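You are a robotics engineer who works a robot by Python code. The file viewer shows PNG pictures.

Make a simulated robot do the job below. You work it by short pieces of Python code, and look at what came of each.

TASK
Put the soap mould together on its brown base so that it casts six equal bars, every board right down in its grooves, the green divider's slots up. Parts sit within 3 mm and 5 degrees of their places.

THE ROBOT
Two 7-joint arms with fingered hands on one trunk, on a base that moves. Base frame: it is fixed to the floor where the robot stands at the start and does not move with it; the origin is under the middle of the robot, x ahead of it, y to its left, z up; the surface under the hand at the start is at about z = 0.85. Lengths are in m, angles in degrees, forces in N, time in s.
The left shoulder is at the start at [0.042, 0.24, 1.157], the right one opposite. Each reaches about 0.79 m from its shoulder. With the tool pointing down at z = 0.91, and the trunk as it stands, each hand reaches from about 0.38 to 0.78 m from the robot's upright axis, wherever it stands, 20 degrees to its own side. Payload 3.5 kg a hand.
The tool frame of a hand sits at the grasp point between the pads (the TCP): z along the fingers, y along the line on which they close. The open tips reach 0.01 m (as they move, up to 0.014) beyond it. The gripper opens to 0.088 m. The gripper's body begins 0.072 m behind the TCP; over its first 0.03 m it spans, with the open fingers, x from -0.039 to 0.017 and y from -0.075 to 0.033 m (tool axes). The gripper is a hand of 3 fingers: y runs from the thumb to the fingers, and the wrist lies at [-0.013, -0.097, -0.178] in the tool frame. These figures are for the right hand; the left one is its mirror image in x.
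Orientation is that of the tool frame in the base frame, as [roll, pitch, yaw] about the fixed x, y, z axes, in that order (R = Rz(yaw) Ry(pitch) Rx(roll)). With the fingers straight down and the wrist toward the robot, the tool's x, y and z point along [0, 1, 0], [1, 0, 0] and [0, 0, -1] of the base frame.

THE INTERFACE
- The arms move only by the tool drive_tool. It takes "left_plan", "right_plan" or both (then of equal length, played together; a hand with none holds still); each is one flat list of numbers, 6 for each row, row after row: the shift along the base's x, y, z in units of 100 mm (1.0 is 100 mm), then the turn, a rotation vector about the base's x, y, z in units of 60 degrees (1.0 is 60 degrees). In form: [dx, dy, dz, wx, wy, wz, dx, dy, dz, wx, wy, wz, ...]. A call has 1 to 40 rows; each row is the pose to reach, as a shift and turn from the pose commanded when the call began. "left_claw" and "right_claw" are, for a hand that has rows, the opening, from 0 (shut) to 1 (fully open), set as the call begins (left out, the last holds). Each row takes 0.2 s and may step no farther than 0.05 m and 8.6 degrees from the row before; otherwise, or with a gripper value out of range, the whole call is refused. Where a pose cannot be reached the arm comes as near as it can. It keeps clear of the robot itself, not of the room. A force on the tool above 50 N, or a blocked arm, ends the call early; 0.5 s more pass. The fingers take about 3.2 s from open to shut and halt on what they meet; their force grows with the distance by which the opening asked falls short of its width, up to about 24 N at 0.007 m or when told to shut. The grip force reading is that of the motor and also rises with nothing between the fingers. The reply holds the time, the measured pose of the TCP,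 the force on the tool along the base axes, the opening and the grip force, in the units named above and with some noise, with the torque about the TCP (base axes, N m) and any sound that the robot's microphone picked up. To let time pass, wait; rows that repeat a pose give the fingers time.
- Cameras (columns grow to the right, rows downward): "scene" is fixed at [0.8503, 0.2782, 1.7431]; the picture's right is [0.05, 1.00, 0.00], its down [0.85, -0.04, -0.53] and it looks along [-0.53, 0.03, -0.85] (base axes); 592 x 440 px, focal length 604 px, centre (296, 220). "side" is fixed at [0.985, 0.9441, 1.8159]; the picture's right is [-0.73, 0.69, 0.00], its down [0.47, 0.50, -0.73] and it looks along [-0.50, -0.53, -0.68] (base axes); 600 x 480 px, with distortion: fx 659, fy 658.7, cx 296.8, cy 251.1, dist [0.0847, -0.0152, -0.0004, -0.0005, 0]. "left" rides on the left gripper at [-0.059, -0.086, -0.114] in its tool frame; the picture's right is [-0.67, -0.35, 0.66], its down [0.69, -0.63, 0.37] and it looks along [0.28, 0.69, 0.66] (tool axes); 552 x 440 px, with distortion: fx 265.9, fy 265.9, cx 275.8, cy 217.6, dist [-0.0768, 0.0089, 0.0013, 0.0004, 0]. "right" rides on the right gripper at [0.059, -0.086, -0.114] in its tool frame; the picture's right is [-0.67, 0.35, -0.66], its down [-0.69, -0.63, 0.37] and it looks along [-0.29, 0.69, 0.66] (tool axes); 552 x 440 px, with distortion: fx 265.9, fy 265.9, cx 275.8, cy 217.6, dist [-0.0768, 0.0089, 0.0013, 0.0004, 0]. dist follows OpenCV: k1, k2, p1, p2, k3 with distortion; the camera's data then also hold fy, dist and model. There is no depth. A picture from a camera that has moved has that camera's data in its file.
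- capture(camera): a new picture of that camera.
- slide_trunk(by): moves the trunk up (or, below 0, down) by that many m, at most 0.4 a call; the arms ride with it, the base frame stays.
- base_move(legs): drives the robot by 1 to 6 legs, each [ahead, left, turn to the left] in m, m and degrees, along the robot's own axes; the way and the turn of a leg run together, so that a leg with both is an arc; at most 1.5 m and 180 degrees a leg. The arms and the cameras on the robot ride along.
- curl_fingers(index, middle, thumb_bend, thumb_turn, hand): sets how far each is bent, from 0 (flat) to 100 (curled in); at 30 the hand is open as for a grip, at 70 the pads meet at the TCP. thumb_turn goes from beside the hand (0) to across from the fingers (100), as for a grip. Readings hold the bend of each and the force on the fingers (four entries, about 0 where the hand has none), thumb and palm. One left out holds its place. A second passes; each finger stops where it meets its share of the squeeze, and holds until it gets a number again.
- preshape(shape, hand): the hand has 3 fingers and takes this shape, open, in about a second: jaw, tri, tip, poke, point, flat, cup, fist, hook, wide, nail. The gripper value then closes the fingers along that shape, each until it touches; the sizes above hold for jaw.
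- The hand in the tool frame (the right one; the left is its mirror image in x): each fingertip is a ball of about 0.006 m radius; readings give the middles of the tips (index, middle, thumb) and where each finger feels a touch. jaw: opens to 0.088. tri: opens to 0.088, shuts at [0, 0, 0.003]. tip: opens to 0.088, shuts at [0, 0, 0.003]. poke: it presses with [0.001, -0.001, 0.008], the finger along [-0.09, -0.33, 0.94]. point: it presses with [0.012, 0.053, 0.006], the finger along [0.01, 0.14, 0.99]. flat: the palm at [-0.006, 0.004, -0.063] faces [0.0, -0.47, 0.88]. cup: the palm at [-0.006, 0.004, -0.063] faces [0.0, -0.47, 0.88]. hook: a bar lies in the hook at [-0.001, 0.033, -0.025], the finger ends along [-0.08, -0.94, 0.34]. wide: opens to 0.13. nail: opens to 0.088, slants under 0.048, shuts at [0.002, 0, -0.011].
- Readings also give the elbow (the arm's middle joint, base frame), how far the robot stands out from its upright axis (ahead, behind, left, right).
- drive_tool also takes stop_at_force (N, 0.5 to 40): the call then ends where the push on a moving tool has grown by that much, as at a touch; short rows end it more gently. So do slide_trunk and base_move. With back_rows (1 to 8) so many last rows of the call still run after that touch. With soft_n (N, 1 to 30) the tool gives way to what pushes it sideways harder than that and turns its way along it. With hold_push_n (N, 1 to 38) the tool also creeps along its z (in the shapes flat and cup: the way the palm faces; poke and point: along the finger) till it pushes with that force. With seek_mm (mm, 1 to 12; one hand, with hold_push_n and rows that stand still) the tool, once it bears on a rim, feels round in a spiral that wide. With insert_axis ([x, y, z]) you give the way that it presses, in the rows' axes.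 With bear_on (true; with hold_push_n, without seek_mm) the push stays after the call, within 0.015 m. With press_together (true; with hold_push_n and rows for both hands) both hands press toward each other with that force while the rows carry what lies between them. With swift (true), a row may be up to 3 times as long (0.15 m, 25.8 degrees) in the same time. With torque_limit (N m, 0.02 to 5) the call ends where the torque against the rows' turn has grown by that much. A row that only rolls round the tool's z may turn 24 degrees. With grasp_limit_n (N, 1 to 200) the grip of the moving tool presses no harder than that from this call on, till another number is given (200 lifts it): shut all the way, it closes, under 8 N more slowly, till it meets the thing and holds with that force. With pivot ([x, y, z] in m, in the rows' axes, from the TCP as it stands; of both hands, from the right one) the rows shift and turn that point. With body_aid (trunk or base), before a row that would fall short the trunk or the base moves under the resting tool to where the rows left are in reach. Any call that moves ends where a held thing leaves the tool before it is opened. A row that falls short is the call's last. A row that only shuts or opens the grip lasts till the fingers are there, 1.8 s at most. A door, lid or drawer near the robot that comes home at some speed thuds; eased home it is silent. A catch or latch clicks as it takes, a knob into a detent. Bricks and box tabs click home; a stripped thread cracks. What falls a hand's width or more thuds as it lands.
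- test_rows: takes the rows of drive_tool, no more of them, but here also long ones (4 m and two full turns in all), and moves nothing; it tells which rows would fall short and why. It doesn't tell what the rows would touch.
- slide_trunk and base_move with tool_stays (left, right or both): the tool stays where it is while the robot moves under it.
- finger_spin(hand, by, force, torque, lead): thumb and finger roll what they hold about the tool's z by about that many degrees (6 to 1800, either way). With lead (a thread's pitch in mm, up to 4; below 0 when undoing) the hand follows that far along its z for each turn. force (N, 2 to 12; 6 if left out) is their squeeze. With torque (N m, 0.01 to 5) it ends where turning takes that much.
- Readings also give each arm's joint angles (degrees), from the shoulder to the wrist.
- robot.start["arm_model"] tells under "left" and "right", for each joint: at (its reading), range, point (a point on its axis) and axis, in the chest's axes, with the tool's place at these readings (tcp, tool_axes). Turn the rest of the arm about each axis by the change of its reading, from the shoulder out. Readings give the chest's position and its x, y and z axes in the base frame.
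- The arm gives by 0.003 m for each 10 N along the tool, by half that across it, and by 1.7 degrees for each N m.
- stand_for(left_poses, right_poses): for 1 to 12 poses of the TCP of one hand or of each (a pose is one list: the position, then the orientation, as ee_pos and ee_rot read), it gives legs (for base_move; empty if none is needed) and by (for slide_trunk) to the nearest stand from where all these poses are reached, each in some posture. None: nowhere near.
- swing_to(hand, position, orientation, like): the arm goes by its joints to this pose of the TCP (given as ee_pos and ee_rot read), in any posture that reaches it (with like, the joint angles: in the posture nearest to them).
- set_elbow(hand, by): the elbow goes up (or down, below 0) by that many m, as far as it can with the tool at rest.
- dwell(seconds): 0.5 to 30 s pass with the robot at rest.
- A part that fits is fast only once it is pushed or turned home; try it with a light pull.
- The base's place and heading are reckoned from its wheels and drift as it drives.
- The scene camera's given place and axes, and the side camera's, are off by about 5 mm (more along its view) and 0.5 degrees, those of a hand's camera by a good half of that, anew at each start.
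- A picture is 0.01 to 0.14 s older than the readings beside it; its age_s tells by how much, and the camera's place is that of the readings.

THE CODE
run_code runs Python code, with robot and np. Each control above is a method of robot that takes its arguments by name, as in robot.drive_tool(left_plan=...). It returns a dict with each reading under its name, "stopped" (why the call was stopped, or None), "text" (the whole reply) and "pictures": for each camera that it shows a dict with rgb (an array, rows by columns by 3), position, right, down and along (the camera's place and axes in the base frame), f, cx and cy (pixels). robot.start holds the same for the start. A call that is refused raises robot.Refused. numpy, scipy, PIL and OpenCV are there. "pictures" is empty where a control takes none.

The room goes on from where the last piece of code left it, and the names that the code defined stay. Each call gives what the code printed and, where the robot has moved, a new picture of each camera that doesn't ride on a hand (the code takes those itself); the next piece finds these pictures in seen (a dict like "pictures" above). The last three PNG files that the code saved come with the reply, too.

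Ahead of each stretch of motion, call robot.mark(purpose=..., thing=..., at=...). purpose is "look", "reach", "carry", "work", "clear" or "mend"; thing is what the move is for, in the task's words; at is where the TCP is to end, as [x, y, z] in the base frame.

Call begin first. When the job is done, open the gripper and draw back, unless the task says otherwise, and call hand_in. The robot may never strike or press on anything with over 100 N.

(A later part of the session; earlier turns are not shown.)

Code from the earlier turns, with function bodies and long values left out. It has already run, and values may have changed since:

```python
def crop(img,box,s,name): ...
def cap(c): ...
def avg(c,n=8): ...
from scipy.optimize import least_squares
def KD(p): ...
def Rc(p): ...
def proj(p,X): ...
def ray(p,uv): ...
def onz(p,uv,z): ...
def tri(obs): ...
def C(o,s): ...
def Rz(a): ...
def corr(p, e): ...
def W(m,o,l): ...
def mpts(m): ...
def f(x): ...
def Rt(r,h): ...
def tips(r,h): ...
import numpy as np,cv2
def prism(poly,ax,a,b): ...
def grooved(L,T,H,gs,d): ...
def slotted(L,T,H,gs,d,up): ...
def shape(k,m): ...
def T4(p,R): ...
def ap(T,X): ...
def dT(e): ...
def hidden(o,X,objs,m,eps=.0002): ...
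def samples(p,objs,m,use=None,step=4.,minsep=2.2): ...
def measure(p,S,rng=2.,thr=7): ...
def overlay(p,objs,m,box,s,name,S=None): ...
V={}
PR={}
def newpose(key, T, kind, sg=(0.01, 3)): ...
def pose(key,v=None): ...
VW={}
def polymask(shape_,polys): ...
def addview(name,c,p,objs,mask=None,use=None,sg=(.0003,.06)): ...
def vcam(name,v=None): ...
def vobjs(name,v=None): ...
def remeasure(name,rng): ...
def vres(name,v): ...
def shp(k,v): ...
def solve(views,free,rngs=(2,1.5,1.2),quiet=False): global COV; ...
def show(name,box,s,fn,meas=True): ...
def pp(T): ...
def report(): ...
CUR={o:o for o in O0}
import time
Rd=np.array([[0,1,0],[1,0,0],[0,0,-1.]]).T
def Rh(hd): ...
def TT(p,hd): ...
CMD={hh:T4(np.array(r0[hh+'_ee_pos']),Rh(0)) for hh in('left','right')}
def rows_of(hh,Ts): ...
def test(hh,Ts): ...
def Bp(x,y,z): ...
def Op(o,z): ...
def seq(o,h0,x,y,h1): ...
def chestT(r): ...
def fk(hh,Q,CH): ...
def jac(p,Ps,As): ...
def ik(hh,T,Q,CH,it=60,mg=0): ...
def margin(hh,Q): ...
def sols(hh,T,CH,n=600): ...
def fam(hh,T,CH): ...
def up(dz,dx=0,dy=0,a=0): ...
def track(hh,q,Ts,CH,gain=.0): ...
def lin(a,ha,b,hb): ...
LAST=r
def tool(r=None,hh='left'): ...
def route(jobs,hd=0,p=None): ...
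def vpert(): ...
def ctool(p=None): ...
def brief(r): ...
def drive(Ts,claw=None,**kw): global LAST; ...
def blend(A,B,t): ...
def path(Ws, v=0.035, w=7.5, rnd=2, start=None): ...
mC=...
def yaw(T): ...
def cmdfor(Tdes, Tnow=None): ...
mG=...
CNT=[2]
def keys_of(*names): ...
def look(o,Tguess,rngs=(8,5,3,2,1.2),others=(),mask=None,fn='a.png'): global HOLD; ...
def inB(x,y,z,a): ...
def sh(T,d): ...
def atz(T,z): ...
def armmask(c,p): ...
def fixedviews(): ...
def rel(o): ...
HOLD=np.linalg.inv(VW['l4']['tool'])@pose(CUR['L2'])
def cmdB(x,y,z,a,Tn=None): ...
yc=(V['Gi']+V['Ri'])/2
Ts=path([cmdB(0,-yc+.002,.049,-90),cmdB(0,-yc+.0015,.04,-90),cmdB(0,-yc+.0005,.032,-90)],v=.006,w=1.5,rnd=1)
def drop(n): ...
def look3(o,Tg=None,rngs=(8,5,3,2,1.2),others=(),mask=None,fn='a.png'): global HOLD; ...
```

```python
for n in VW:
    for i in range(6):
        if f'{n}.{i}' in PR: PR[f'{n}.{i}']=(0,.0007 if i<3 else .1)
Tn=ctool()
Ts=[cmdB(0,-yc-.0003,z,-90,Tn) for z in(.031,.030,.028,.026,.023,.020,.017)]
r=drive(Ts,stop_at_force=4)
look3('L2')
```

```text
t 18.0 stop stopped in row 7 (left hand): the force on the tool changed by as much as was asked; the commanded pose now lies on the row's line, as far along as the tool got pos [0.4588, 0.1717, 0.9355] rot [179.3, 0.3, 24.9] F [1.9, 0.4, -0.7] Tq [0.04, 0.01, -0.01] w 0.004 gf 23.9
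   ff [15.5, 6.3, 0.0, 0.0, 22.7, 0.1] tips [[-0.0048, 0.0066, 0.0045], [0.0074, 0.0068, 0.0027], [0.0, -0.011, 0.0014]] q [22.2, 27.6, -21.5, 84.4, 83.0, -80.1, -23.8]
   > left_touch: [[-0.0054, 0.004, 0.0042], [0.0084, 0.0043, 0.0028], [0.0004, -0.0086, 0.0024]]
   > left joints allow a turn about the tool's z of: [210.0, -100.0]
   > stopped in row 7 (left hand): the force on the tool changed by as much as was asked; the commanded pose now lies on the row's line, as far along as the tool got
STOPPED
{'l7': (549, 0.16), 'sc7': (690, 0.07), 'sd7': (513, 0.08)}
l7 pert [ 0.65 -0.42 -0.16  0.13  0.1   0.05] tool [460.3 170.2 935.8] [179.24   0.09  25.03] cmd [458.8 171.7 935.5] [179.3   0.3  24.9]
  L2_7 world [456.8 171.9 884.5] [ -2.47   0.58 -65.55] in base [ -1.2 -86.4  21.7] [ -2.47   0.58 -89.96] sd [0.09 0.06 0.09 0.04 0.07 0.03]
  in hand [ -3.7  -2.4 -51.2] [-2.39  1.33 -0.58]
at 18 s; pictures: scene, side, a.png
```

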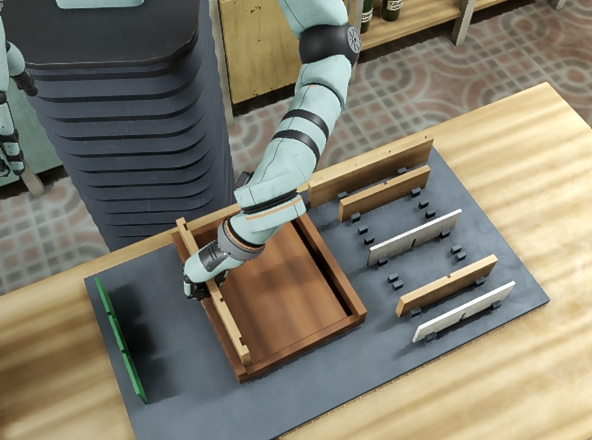

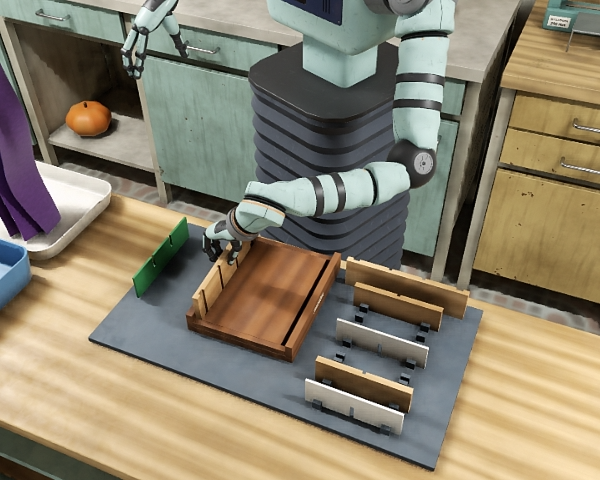

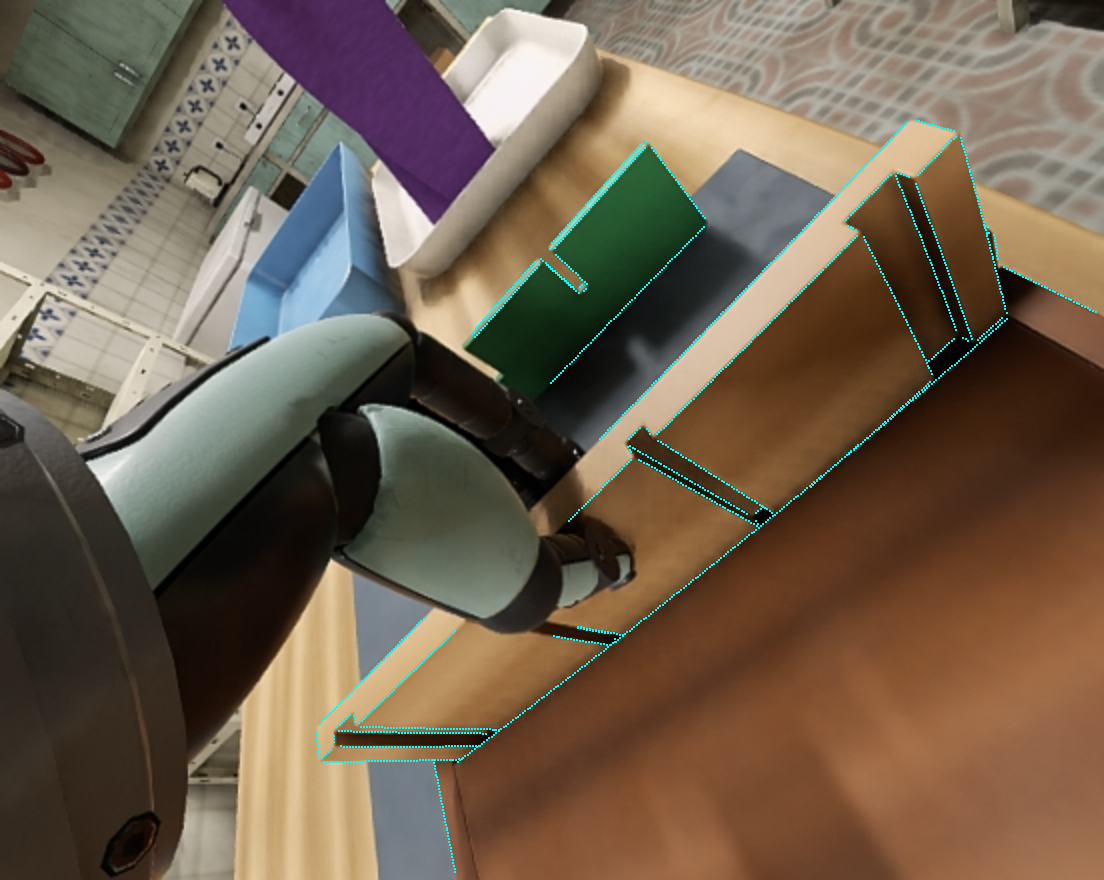

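```python
def nearest(Ts,r,T0=None):
    L=([T0] if T0 is not None else [])+list(Ts);c=[blend(a,b,t) for a,b in zip(L,L[1:]) for t in np.linspace(0,1,11)]
    return min(c,key=lambda T:np.linalg.norm(T[:3,3]-r['left_ee_pos']))
CMD['left']=nearest(Ts,r)
def drive(Ts,claw=None,**kw):
    global LAST
    if claw is not None: kw['left_claw']=float(claw)
    r=robot.drive_tool(left_plan=rows_of('left',Ts),**kw);LAST=r;brief(r)
    CMD['left']=Ts[-1].copy() if r['stopped'] is None else nearest(Ts,r,CMD['left'])
    return r
def cmdB(x,y,z,a,Tn=None,roll=0,pitch=0): return cmdfor(inB(x,y,z,a)@dT(np.array([0,0,0,roll,pitch,0.]))@np.linalg.inv(HOLD),Tn)
Tn=ctool()
Ts=[cmdB(x,-yc-.0002,z,-90,Tn,ro,.3) for x,z,ro in[(.0002,.0217,-2.4),(.0004,.021,-2),(.0004,.019,-1.2),(.0003,.017,-.6),(.0003,.015,-.4),(.0003,.0135,-.4)]]
r=drive(Ts,stop_at_force=7)
look3('L2')
```

```text
t 19.6 stop None pos [0.4577, 0.17, 0.9283] rot [178.9, -1.7, 24.3] F [-0.4, 0.7, 3.4] Tq [0.07, 0.03, -0.01] w 0.004 gf 23.6
   ff [15.9, 6.4, 0.0, 0.0, 22.9, 0.0] tips [[-0.0048, 0.0066, 0.0045], [0.0074, 0.0068, 0.0027], [-0.0006, -0.0108, 0.0017]] q [21.2, 27.2, -21.4, 84.5, 81.1, -78.0, -26.4]
   > left_touch: [[-0.0055, 0.0043, 0.0031], [0.0076, 0.0043, 0.0039], [-0.0013, -0.0086, 0.0019]]
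   > left joints allow a turn about the tool's z of: [210.0, -90.0]
{'l8': (571, 0.18), 'sc8': (701, 0.07), 'sd8': (514, 0.08)}
l8 pert [ 0.53 -1.27 -0.08  0.07  0.08 -0.06] tool [459.5 170.8 929.4] [178.85  -1.88  24.36] cmd [458.8 171.5 927.3] [179.08  -1.85  24.55]
  L2_8 world [457.7 172.3 878.7] [ -0.02   0.18 -65.58] in base [ -0.3 -86.3  15.8] [ -0.02   0.18 -89.99] sd [0.11 0.06 0.1  0.04 0.09 0.03]
  in hand [ -3.1  -2.7 -50.7] [-1.9   1.33  0.06]
at 20 s; pictures: scene, side, a.png
```

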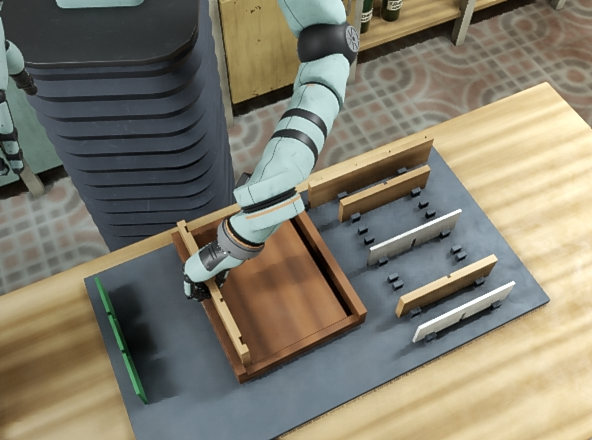

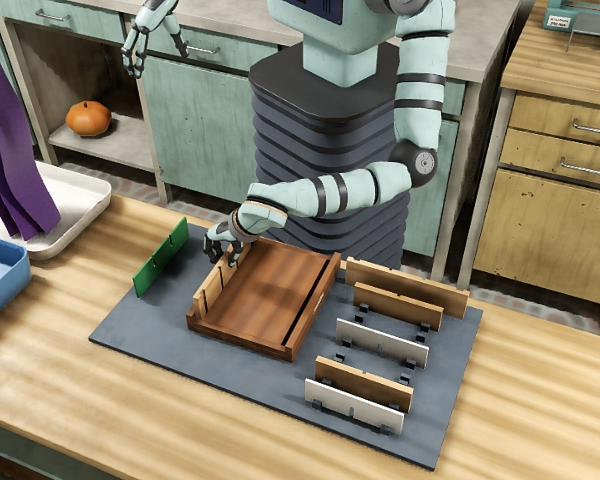

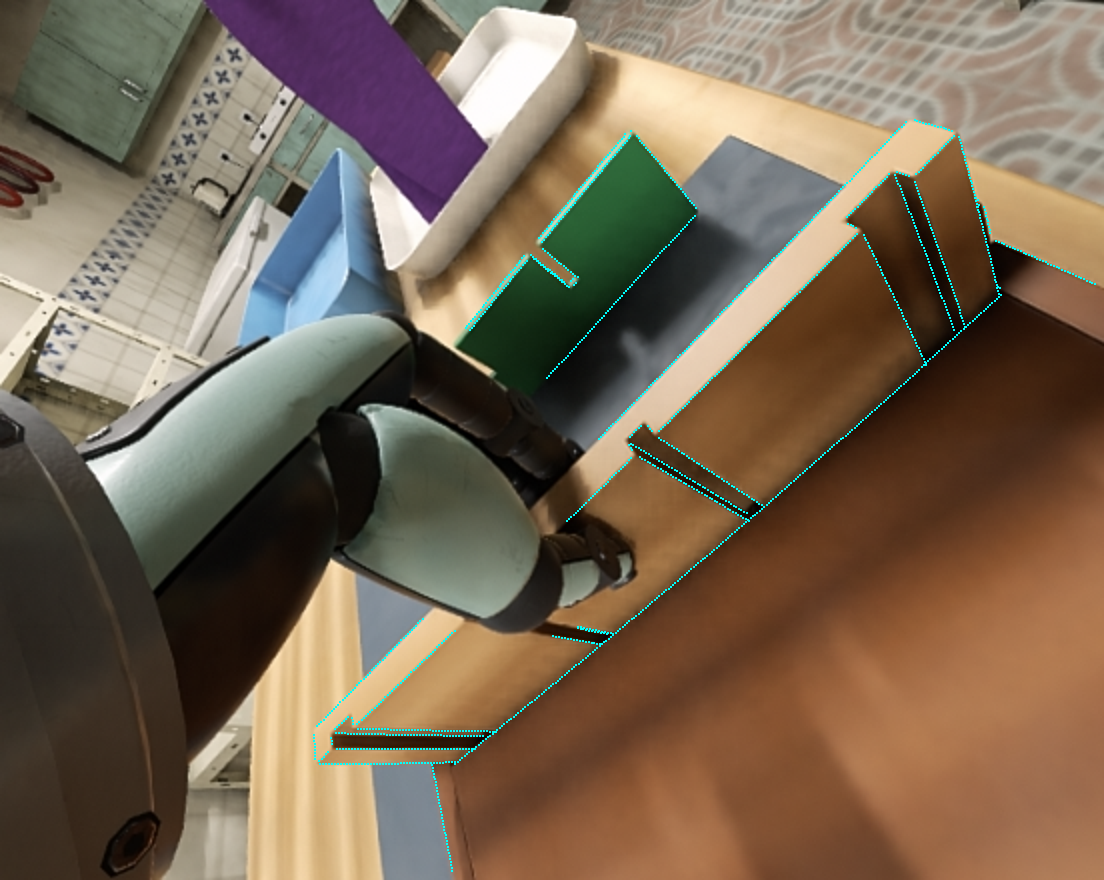

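```python
def grasp_pose(o,hd,depth=.017,off=.002,along=0.):
    T=pose(CUR[o]);H=V[{'L':'Lh','E':'Eh','W':'Wh','D':'Dh'}[o[0]]]
    p=ap(T,np.array([0,along,H-depth]));return TT(p+Rz(hd)@[off,0,0],hd)
def fl(T): return [round(float(x),4) for x in T[:3,3]]
C0=CMD['left']
robot.mark(purpose='clear',thing='long side board',at=fl(atz(C0,.98)))
r=drive([C0],claw=.34)
G=grasp_pose('L1',yaw(pose('L1'))-180);Hv=sh(G,[0,0,.035])
robot.mark(purpose='reach',thing='second long side board',at=fl(G))
Ts=path([atz(C0,.975),atz(C0,1.0),atz(G,1.0),atz(G,.975),Hv],v=.03,w=7.5)
tx=test('left',Ts);print(len(Ts),tx)
if tx.startswith('every') and r['left_grip_width']>.025:
    r=drive(Ts)
    look3(None,others=['L2'],mask=mC,rngs=(4,2.5,1.5))
```

```text
t 21.4 stop None pos [0.4577, 0.1699, 0.9279] rot [178.9, -1.7, 24.3] F [-0.3, -0.5, 0.1] Tq [0.0, -0.02, -0.01] w 0.0297 gf 0.1
   ff [0.1, 0.1, 0.1, 0.0, 0.1, 0.1] tips [[-0.0054, 0.0206, 0.0031], [0.0089, 0.0212, 0.0039], [0.0, -0.0213, 0.0017]] q [21.1, 27.2, -21.5, 84.6, 81.1, -78.0, -26.4]
   > left_mean force: [0.39, 0.06, 0.34]
   > left joints allow a turn about the tool's z of: [210.0, -90.0]
18 every row is in reach
left fingertips at the last pose, as now bent (base frame): [[0.209, 0.433, 0.944], [0.214, 0.42, 0.944], [0.25, 0.445, 0.945]]
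t 25.4 stop None pos [0.2293, 0.438, 0.9473] rot [179.8, -0.2, -67.3] F [0.5, -0.3, -0.1] Tq [-0.01, 0.03, 0.0] w 0.0301 gf 0.0
   ff [0.0, 0.0, 0.0, 0.1, 0.0, 0.1] tips [[-0.0054, 0.0206, 0.0031], [0.0089, 0.0212, 0.0039], [0.0002, -0.0222, 0.0036]] q [2.9, 62.6, -19.9, 93.9, 134.1, -136.2, -91.7]
   > left joints allow a turn about the tool's z of: [100.0, -230.0]
{'l9': (522, 0.13), 'sc9': (766, 0.08), 'sd9': (546, 0.07)}
l9 pert [-0.93 -1.52  0.77 -0.07  0.11 -0.02] tool [231.8 436.8 947.5] [179.66  -0.28 -67.27] cmd [231.8 437.4 948.3] [-180.      0.    -67.26]
  L2_9 world [457.6 172.1 878.8] [  0.05   0.01 -65.61] in base [ -0.4 -86.5  16. ] [  0.05   0.01 -90.01] sd [0.31 0.17 0.18 0.09 0.27 0.04]
at 25 s; pictures: scene, side, a.png
```

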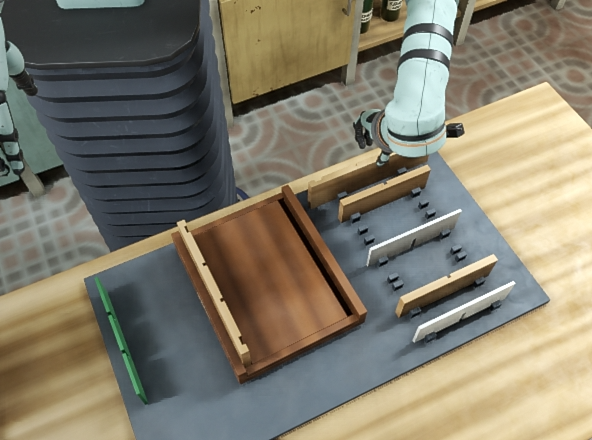

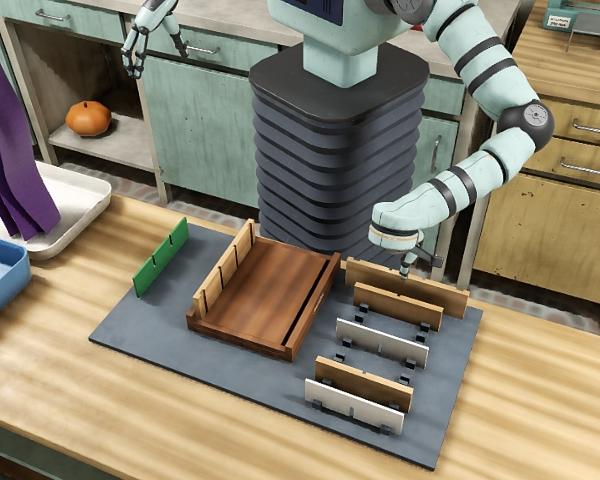

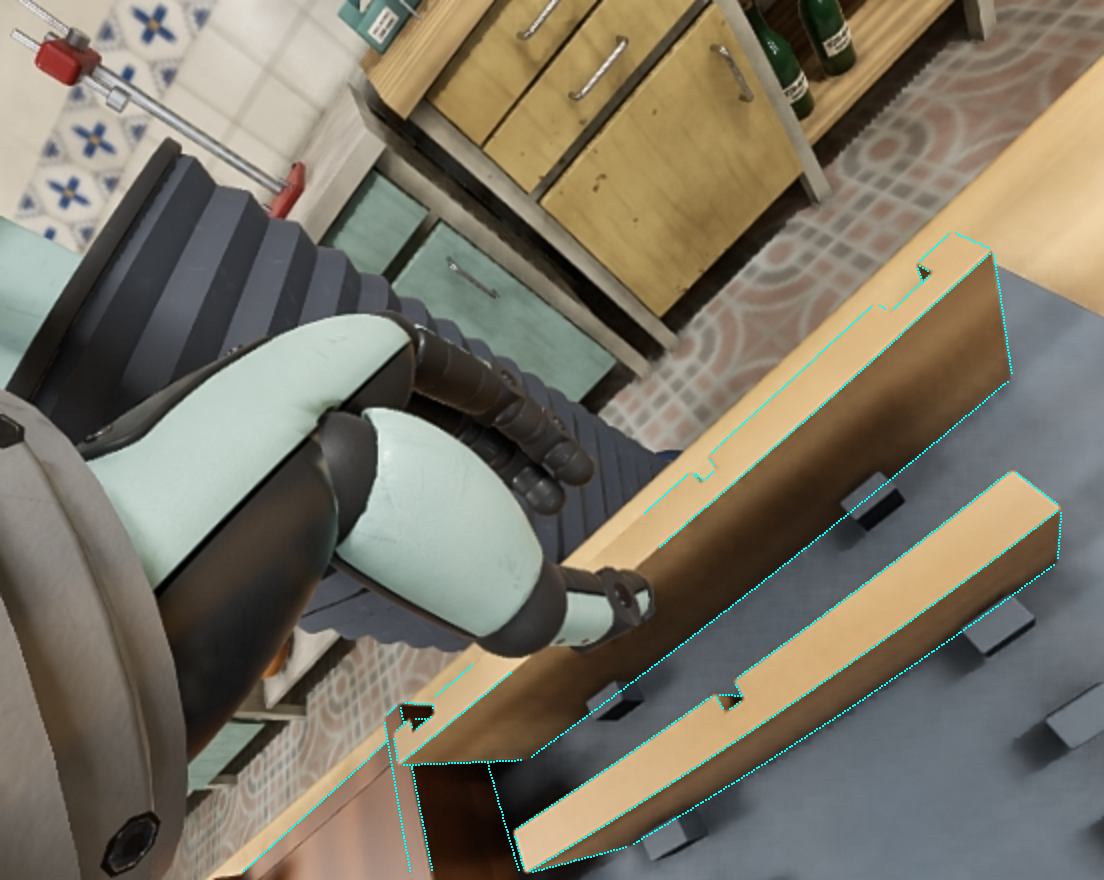

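```python
t0=time.time();solve(list(VW),list(V),(1.5,));report();vpert();print(time.time()-t0)
def vtool(n=None):
    n=n or f'l{CNT[0]}';return ctool(corr(VW[n]['p'],np.array([V[f'{n}.{i}'] for i in range(6)])))
print(pp(vtool()),pp(pose('L1')),pp(pose('B')))
G=grasp_pose('L1',yaw(pose('L1'))-180);Gc=cmdfor(G,vtool());print(pp(G),pp(Gc))
r=drive(path([Gc],v=.015))
assert r['stopped'] is None and np.linalg.norm(r['left_ft_force'])<3
r=drive([Gc],claw=0)
look3('L1',pose('L1'))
```

```text
{'sc0': (869, 0.07), 'sd0': (589, 0.07), 'l0': (767, 0.09), 'r0': (353, 0.11), 'l1': (771, 0.09), 'r1': (194, 0.09), 'l2': (951, 0.11), 'l3': (976, 0.13), 'l4': (608, 0.1), 'sc4': (685, 0.06), 'sd4': (543, 0.07), 'l6': (603, 0.11), 'sc6': (695, 0.07), 'sd6': (509, 0.08), 'l7': (542, 0.14), 'sc7': (699, 0.07), 'sd7': (513, 0.08), 'l8': (562, 0.15), 'sc8': (709, 0.07), 'sd8': (513, 0.08), 'l9': (524, 0.1), 'sc9': (774, 0.08), 'sd9': (548, 0.07)}
{'BL': '261.3~0.3', 'BW': '212.0~0.3', 'Rh': '43.0~0.1', 'Fh': '27.2~0.1', 'GL': '239.9~0.3', 'Gi': '79.3~0.1', 'LL': '237.6~0.3', 'Lh': '67.4~0.1', 'T': '11.7~0.0', 'EL': '168.0~0.2', 'Eh': '55.4~0.1', 'WL': '168.4~0.2', 'Wh': '55.4~0.1', 't': '4.8~0.0', 'DL': '198.1~0.3', 'Dh': '55.3~0.1', 'Ri': '92.9~0.1', 'Sh': '27.3~0.1', 'Ly1': '32.5~0.0', 'Lw1': '6.3~0.0', 'Ly2': '100.9~0.1', 'Lw2': '13.4~0.0', 'Gd': '5.0~0.0', 'Sw': '6.3~0.1', 'Wd': '28.6~0.2', 'Dd': '28.5~0.1', 'z0': '862.8~0.9'}
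scene [-1.91 -2.49 -1.73 -0.2   0.09  0.09] 0.49 [0.87 0.65 1.37 0.02 0.05 0.07]
side [-2.45 -3.38 -3.97  0.02 -0.3   0.36] 0.15 [1.35 0.86 1.61 0.02 0.06 0.05]
left [-3.49  2.35  5.87  0.02 -0.23 -0.2 ] 0.17 [0.65 0.43 0.65 0.06 0.05 0.06]
right [ 1.31  1.53  8.47 -0.1  -0.1  -0.  ] 0.39 [1.11 0.91 1.01 0.11 0.13 0.1 ]
l0 [-0.17  0.    0.27 -0.    0.01 -0.02]
r0 [ 0.14  0.13  0.27 -0.03  0.03  0.01]
l1 [-0.05  0.15  0.26  0.02 -0.   -0.02]
r1 [-0.07 -0.04 -0.1   0.02 -0.04 -0.01]
l2 [ 0.07 -0.1  -0.18 -0.01 -0.04  0.02]
l3 [ 0.24  0.2   0.34 -0.04 -0.06 -0.04]
l4 [-0.43  0.91 -0.04 -0.03 -0.08  0.03]
l6 [-0.13 -1.08 -0.27 -0.01 -0.02  0.03]
l7 [ 0.39  0.54 -0.05  0.11  0.05  0.06]
l8 [ 0.31 -0.31  0.07  0.04  0.03 -0.05]
l9 [-0.55 -0.21 -0.15 -0.08  0.09 -0.04]
3.3941004276275635
[231.9 436.7 947.8] [179.76  -0.23 -67.23] [234.5 438.3 862.8] [ 0.    0.   22.78] [423.2 251.1 862.8] [ 0.    0.   24.44]
[232.6 437.5 913.3] [180.     0.   -67.22] [232.6 438.2 913.7] [-179.76    0.23  -67.25]
t 26.7 stop None pos [0.2305, 0.4371, 0.9115] rot [-179.8, 0.0, -67.3] F [0.4, 0.6, -0.1] Tq [0.0, -0.02, 0.01] w 0.0301 gf 0.0
   ff [0.0, 0.1, 0.0, 0.0, 0.0, 0.0] tips [[-0.0054, 0.0206, 0.0031], [0.0089, 0.0212, 0.0039], [0.0002, -0.0222, 0.0036]] q [2.7, 56.8, -19.4, 88.6, 126.5, -135.3, -95.9]
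   > left joints allow a turn about the tool's z of: [100.0, -210.0]
t 28.5 stop None pos [0.2306, 0.4372, 0.9114] rot [-179.7, 0.0, -67.3] F [0.1, 0.1, -0.6] Tq [-0.01, -0.01, -0.02] w 0.0069 gf 23.7
   ff [12.6, 7.9, 0.0, 0.0, 20.5, 0.0] tips [[-0.0049, 0.0081, 0.0033], [0.0084, 0.0078, 0.004], [0.0005, -0.0112, 0.0018]] q [2.7, 56.8, -19.4, 88.6, 126.4, -135.3, -95.9]
   > left_mean force: [0.21, -0.04, 0.25]
   > left_touch: [[-0.0056, 0.0049, 0.0027], [0.009, 0.0044, 0.0032], [-0.0001, -0.0072, 0.0014]]
   > left joints allow a turn about the tool's z of: [100.0, -210.0]
{'l10': (590, 0.1), 'sc10': (740, 0.08), 'sd10': (527, 0.07)}
l10 pert [-0.44  0.58  0.13  0.01  0.17 -0.14] tool [232.  436.9 913.2] [-179.77   -0.2   -67.28] cmd [232.6 438.2 913.7] [-179.76    0.23  -67.25]
  L1_10 world [234.3 438.4 862.9] [ 0.03 -1.39 23.33] in base [-94.5 248.7   0. ] [ 0.03 -1.39 -1.11] sd [0.08 0.06 0.1  0.06 0.08 0.05]
  in hand [ -2.5  -0.6 -50.3] [   0.23   -1.16 -179.4 ]
at 29 s; pictures: scene, side, a.png
```

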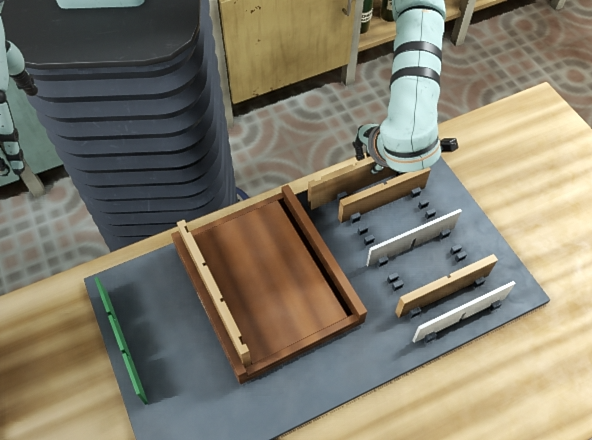

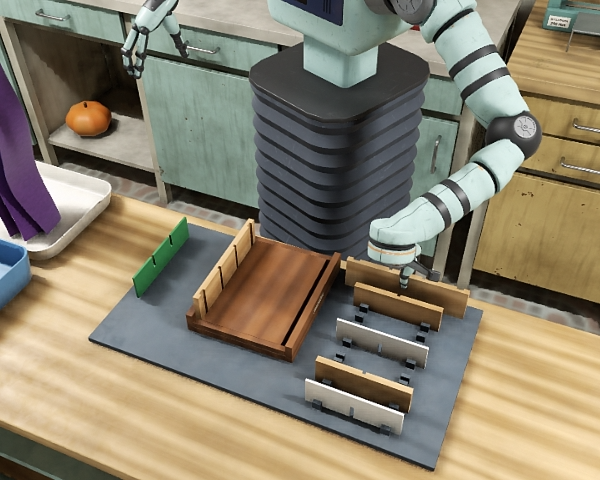

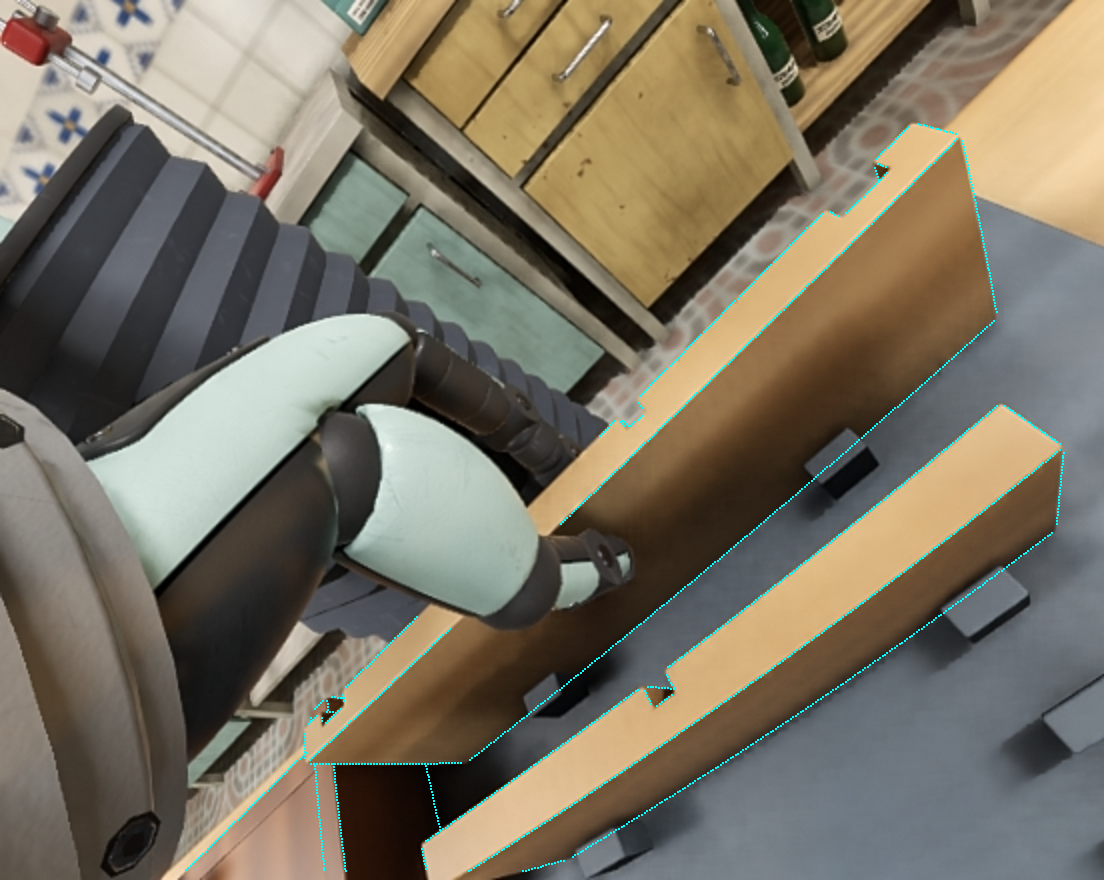

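```python
yc=(V['Gi']+V['Ri'])/2
Th=inB(0,yc-.003,.051,90)@np.linalg.inv(HOLD);print(pp(Th))
robot.mark(purpose='carry',thing='second long side board',at=fl(inB(0,yc,.0158,90)@np.linalg.inv(HOLD)))
C0=CMD['left']
Ts=path([atz(C0,.965),atz(C0,1.0),atz(blend(C0,Th,.8),1.0),Th],v=.025,w=6.5)
tx=test('left',Ts);print(len(Ts),tx);assert tx.startswith('every')
r=drive(Ts)
look3('L1')
```

```text
[389.8 325.5 964.2] [178.85  -0.25  23.84]
19 every row is in reach
left fingertips at the last pose, as now bent (base frame): [[0.387, 0.315, 0.96], [0.4, 0.321, 0.961], [0.384, 0.334, 0.961]]
t 32.8 stop None pos [0.3874, 0.3234, 0.9644] rot [178.7, -0.1, 23.8] F [0.3, -1.3, -0.1] Tq [0.0, 0.03, 0.02] w 0.0044 gf 23.7
   ff [12.5, 8.8, 0.0, 0.0, 21.4, 0.0] tips [[-0.0104, 0.0044, 0.0029], [0.0106, 0.0087, 0.0029], [0.0023, -0.0113, 0.0017]] q [7.3, 50.5, -13.1, 94.5, 105.2, -79.4, -36.4]
   > left_touch: [[-0.0095, 0.0015, 0.0018], [0.0109, 0.0041, 0.0033], [0.0007, -0.0087, 0.0017]]
   > left joints allow a turn about the tool's z of: [210.0, -150.0]
{'l11': (513, 0.17), 'sc11': (606, 0.09), 'sd11': (454, 0.08)}
l11 pert [-1.47  0.29 -0.38 -0.02  0.15  0.19] tool [388.3 324.3 963. ] [178.66  -0.17  24.01] cmd [389.8 325.5 964.2] [178.85  -0.25  23.84]
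  L1_11 world [388.1 329.  915.3] [  0.33  -1.34 114.12] in base [ 0.3 85.5 52.5] [ 0.33 -1.34 89.68] sd [0.11 0.2  0.2  0.11 0.13 0.08]
  in hand [ -5.5   1.6 -47.6] [   0.5    -2.68 -179.89]
at 33 s; pictures: scene, side, a.png
```

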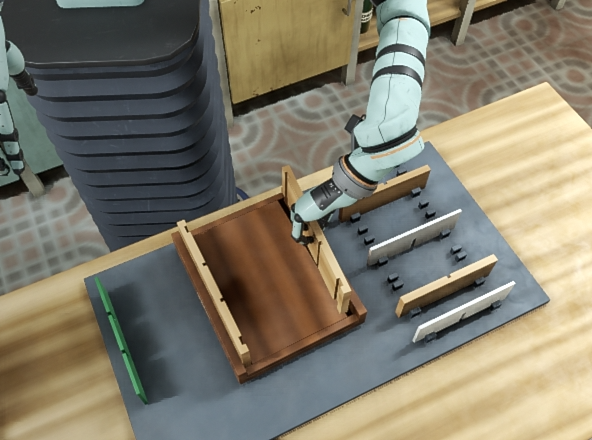

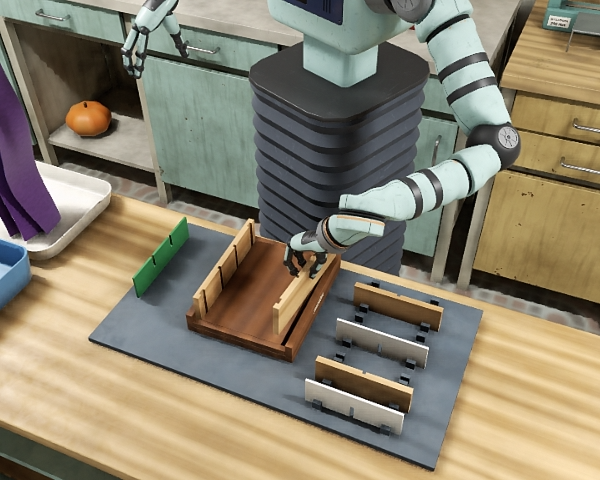

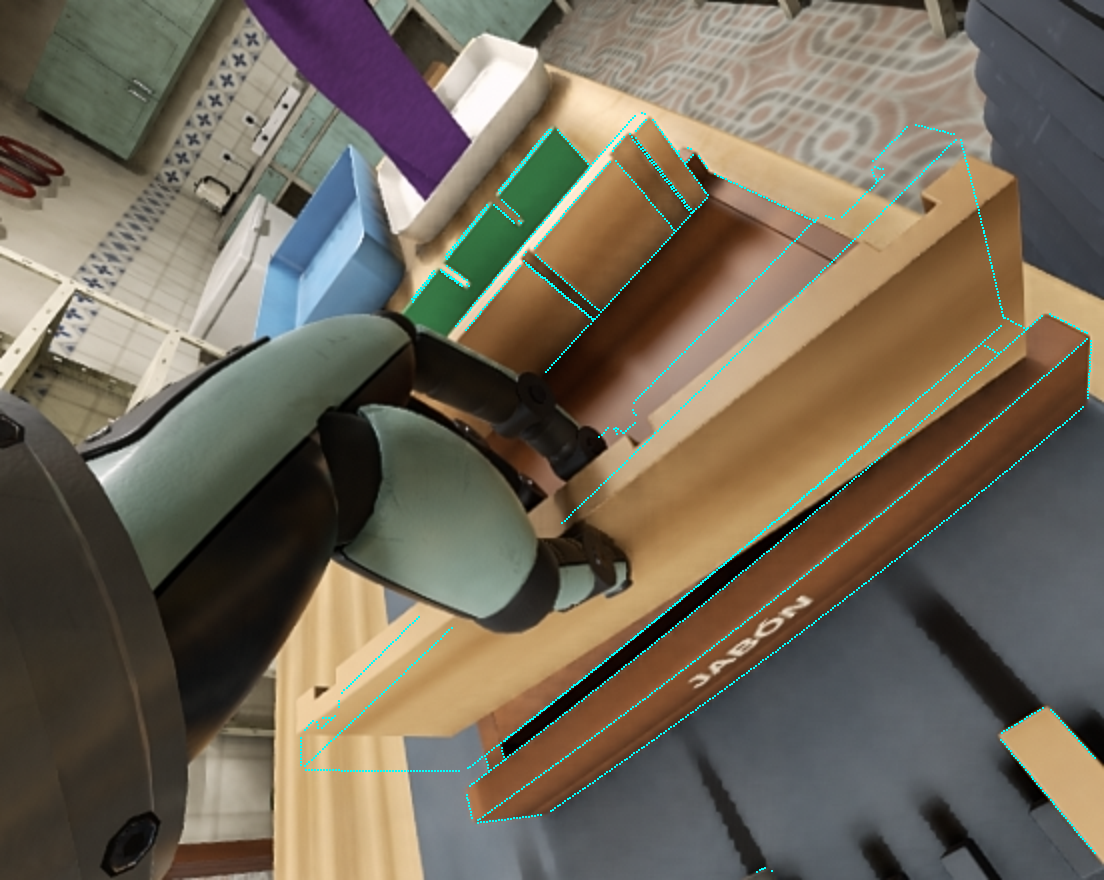

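```python
def pnp(n,T0,L,uv):
    p=vcam(n);s=least_squares(lambda e:(proj(p,ap(T0@dT(e),np.array(L)))-np.array(uv)/2).ravel(),np.zeros(6),x_scale='jac');print('pnp res',abs(s.fun).max());return T0@dT(s.x)
a,b,c=V['T']/2,V['LL']/2,V['Lh']
Tg=pnp('l11',pose(CUR['L1']),[(a,b,c),(-a,b,c),(a,b,0),(a,-b,c),(a,-b,0)],[(1018,177),(968,157),(1026,357),(299,733),(450,737)])
for n in('l11','sc11','sd11'): drop(n)
look3('L1',Tg,(3,2,1.2))
crop(VW['sd12']['p']['rgb'],(250,190,390,360),6,'b.png');crop(VW['l12']['p']['rgb'],(190,150,350,330),6,'c.png')
```

```text
pnp res 0.9492752351394245
{'l12': (793, 0.13), 'sc12': (635, 0.09), 'sd12': (477, 0.08)}
l12 pert [-1.37  0.35 -0.36 -0.01  0.13  0.18] tool [388.3 324.3 963. ] [178.66  -0.17  24.01] cmd [389.8 325.5 964.2] [178.85  -0.25  23.84]
  L1_12 world [390.5 326.7 913.3] [ -1.53   1.45 108.67] in base [ 1.5 82.4 50.5] [-1.53  1.45 84.23] sd [0.05 0.04 0.09 0.04 0.06 0.02]
  in hand [ -2.5   2.8 -49.7] [ -1.24   0.13 174.67]
at 33 s; pictures: a.png, b.png, c.png
```

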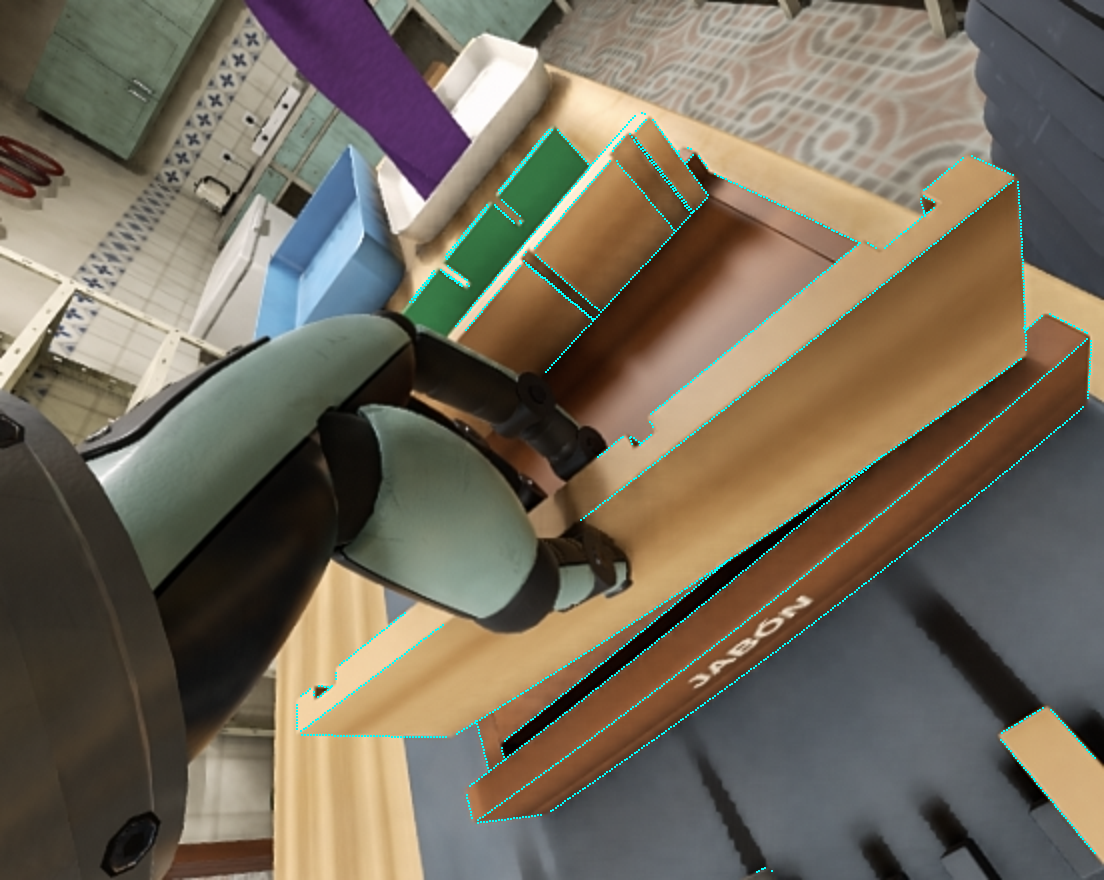

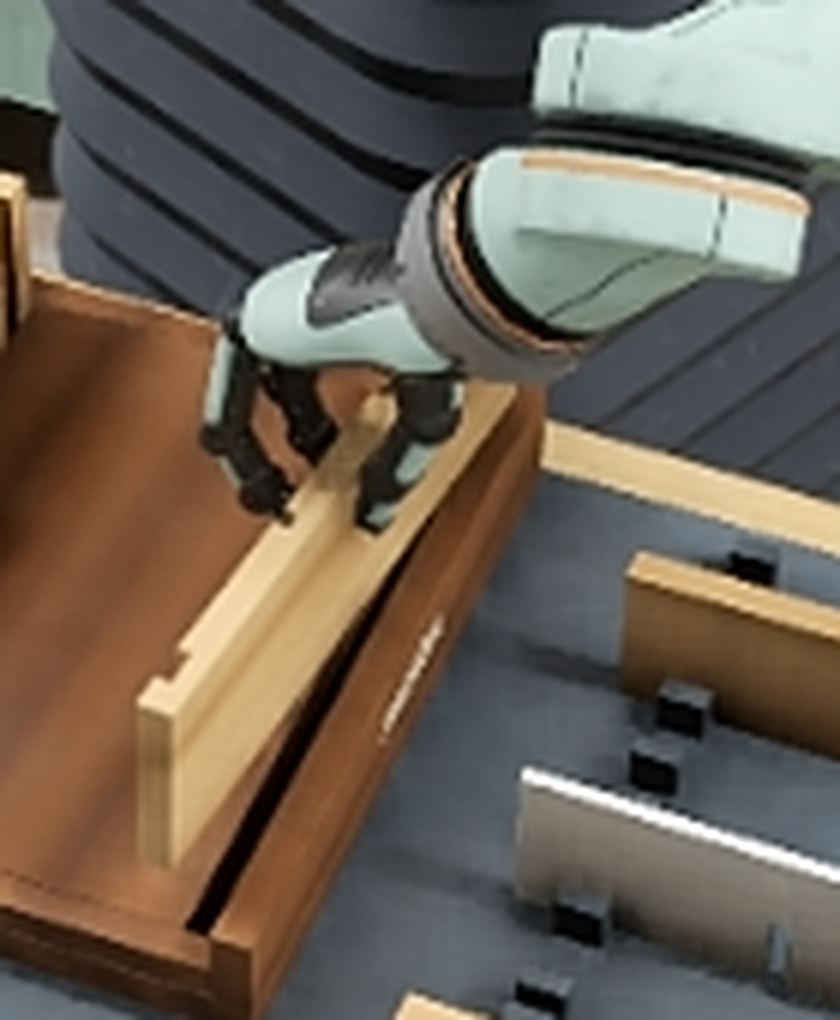

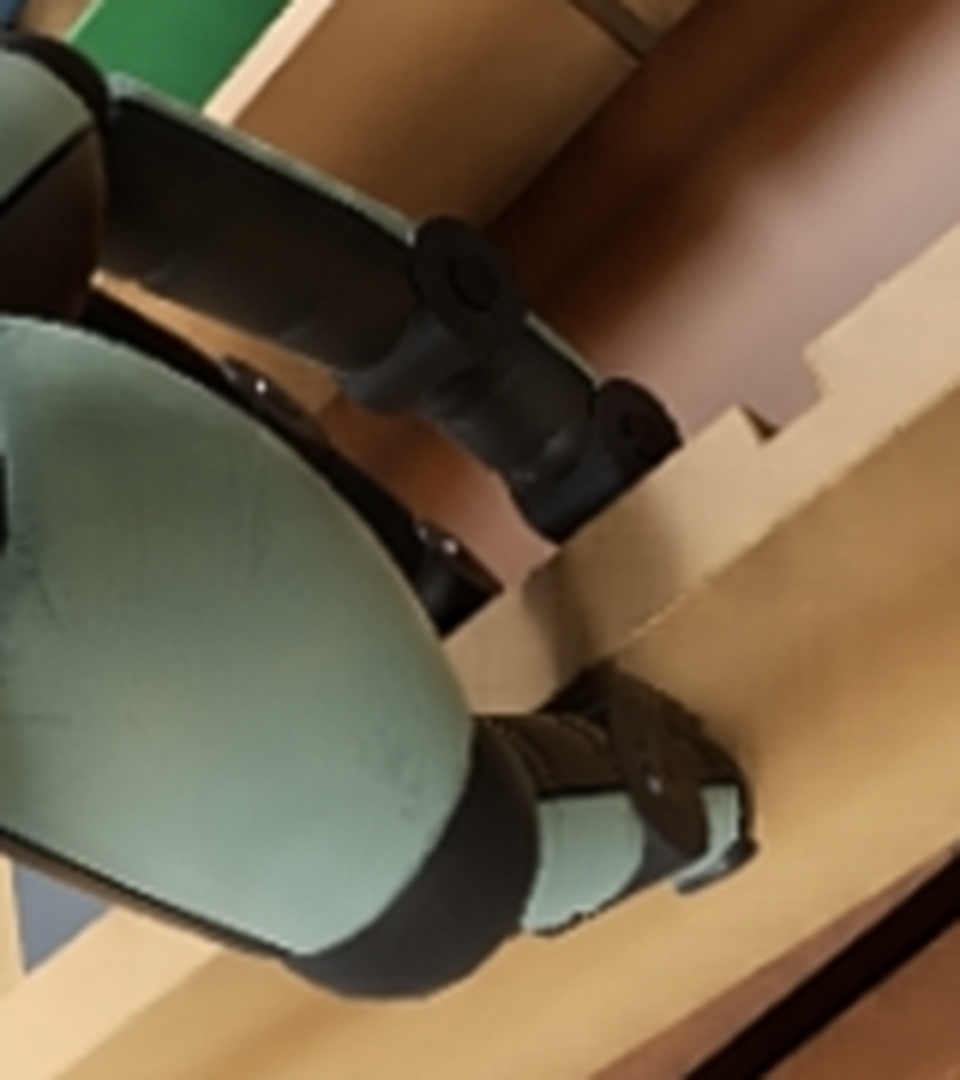

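```python
Tn=ctool()
Ts=path([cmdB(0,yc-.004,.049,90,Tn),cmdB(0,yc-.003,.04,90,Tn),cmdB(0,yc-.0015,.033,90,Tn)],v=.006,w=2,rnd=0)
r=drive(Ts,stop_at_force=4)
look3('L1')
```

```text
t 34.8 stop stopped in row 8 (left hand): the force on the tool changed by as much as was asked; the commanded pose now lies on the row's line, as far along as the tool got pos [0.3885, 0.3252, 0.9551] rot [-179.7, 1.4, 29.5] F [-0.6, -1.0, 0.2] Tq [0.02, 0.01, 0.0] w 0.0052 gf 23.7
   ff [14.9, 9.2, 0.0, 0.0, 23.6, 0.1] tips [[-0.0071, 0.0065, 0.0027], [0.0055, 0.0063, 0.0019], [-0.0045, -0.0118, 0.003]] q [6.9, 49.4, -13.2, 95.0, 100.4, -77.8, -30.1]
   > left_touch: [[-0.0074, 0.0048, 0.0031], [0.0039, 0.003, 0.003], [-0.0028, -0.0088, 0.0024]]
   > left joints allow a turn about the tool's z of: [210.0, -150.0]
   > stopped in row 8 (left hand): the force on the tool changed by as much as was asked; the commanded pose now lies on the row's line, as far along as the tool got
{'l13': (505, 0.13), 'sc13': (594, 0.09), 'sd13': (432, 0.09)}
l13 pert [-0.34 -0.14 -0.52 -0.13  0.06  0.03] tool [390.5 323.1 954.6] [-179.72    1.23   29.54] cmd [390.1 324.7 955.2] [-179.57    1.15   29.6 ]
  L1_13 world [387.6 325.1 904.3] [ -1.64  -0.45 115.43] in base [-1.7 82.1 41.4] [-1.64 -0.45 90.99] sd [0.16 0.14 0.21 0.12 0.15 0.08]
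  in hand [ -2.9  -0.5 -50.4] [ -2.89  -0.26 175.9 ]
at 35 s; pictures: scene, side, a.png
```

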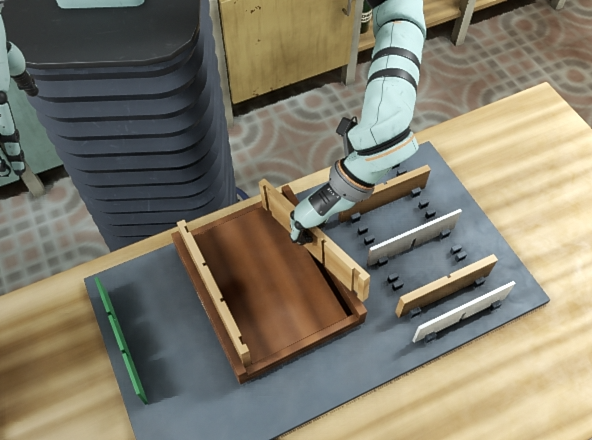

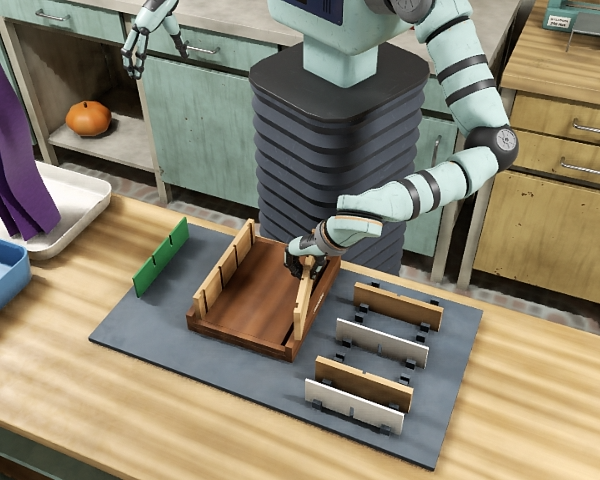

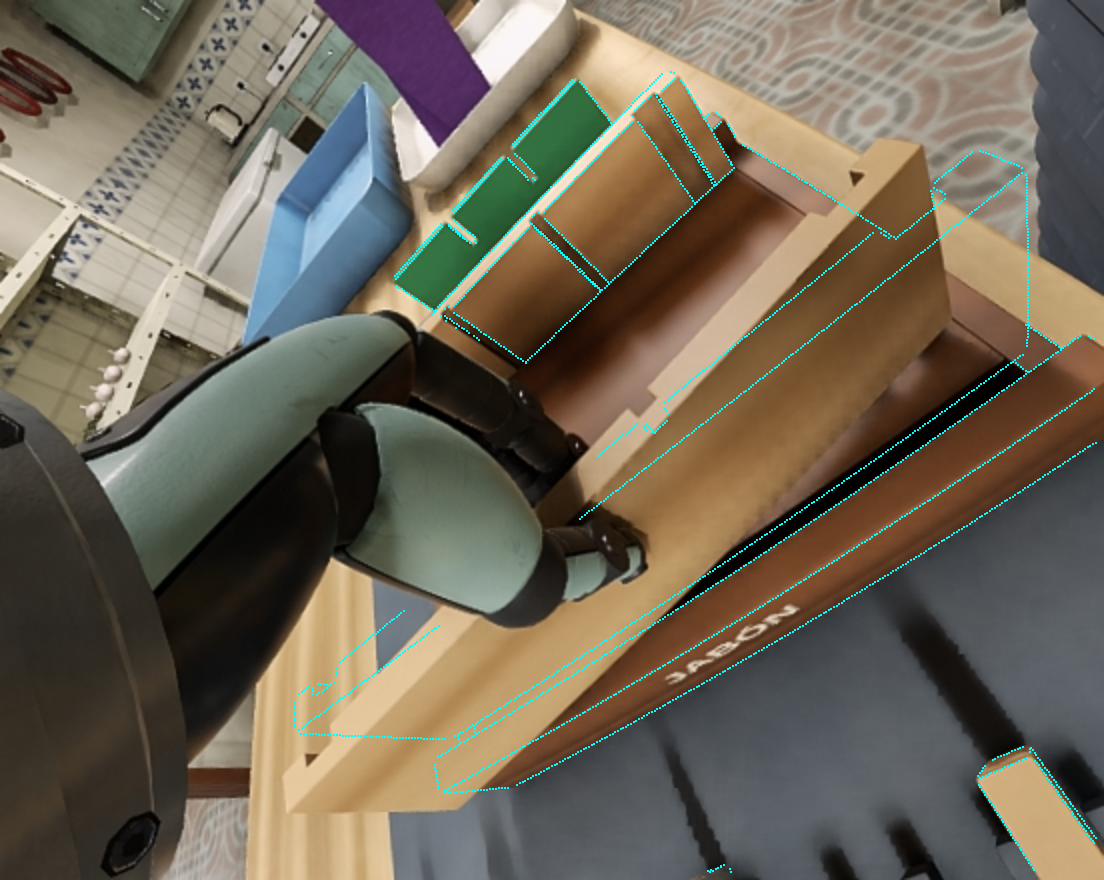

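```python
Tg=pnp('l13',pose(CUR['L1']),[(a,b,c),(-a,b,c),(a,b,0),(a,-b,c),(a,-b,0)],[(923,146),(879,139),(951,322),(286,810),(459,809)])
for n in('l13','sc13','sd13'): drop(n)
look3('L1',Tg,(3,2,1.2))
ims=[]
for i in range(3): ims.append(cap('left')['rgb'].astype(float));time.sleep(.3)
print([abs(cv2.GaussianBlur(ims[i]-ims[0],(0,0),2)).max() for i in(1,2)])
print(LAST['left_bend'])
```

```text
pnp res 0.9711259133270005
{'l14': (796, 0.14), 'sc14': (675, 0.08), 'sd14': (460, 0.08)}
l14 pert [-0.22  0.03 -0.48 -0.09  0.04  0.01] tool [390.5 323.1 954.6] [-179.72    1.23   29.54] cmd [390.1 324.7 955.2] [-179.57    1.15   29.6 ]
  L1_14 world [388.4 327.  904.9] [ -3.95  -1.14 127.85] in base [-0.2 83.5 42. ] [ -3.95  -1.14 103.41] sd [0.06 0.06 0.09 0.04 0.06 0.03]
  in hand [ -4.1   1.2 -49.8] [  -5.13   -0.68 -171.67]
[np.float64(1.9810705718663095), np.float64(13.368981923602272)]
[70.0, 70.0, 65.0, 99.0]
at 35 s; pictures: a.png
```

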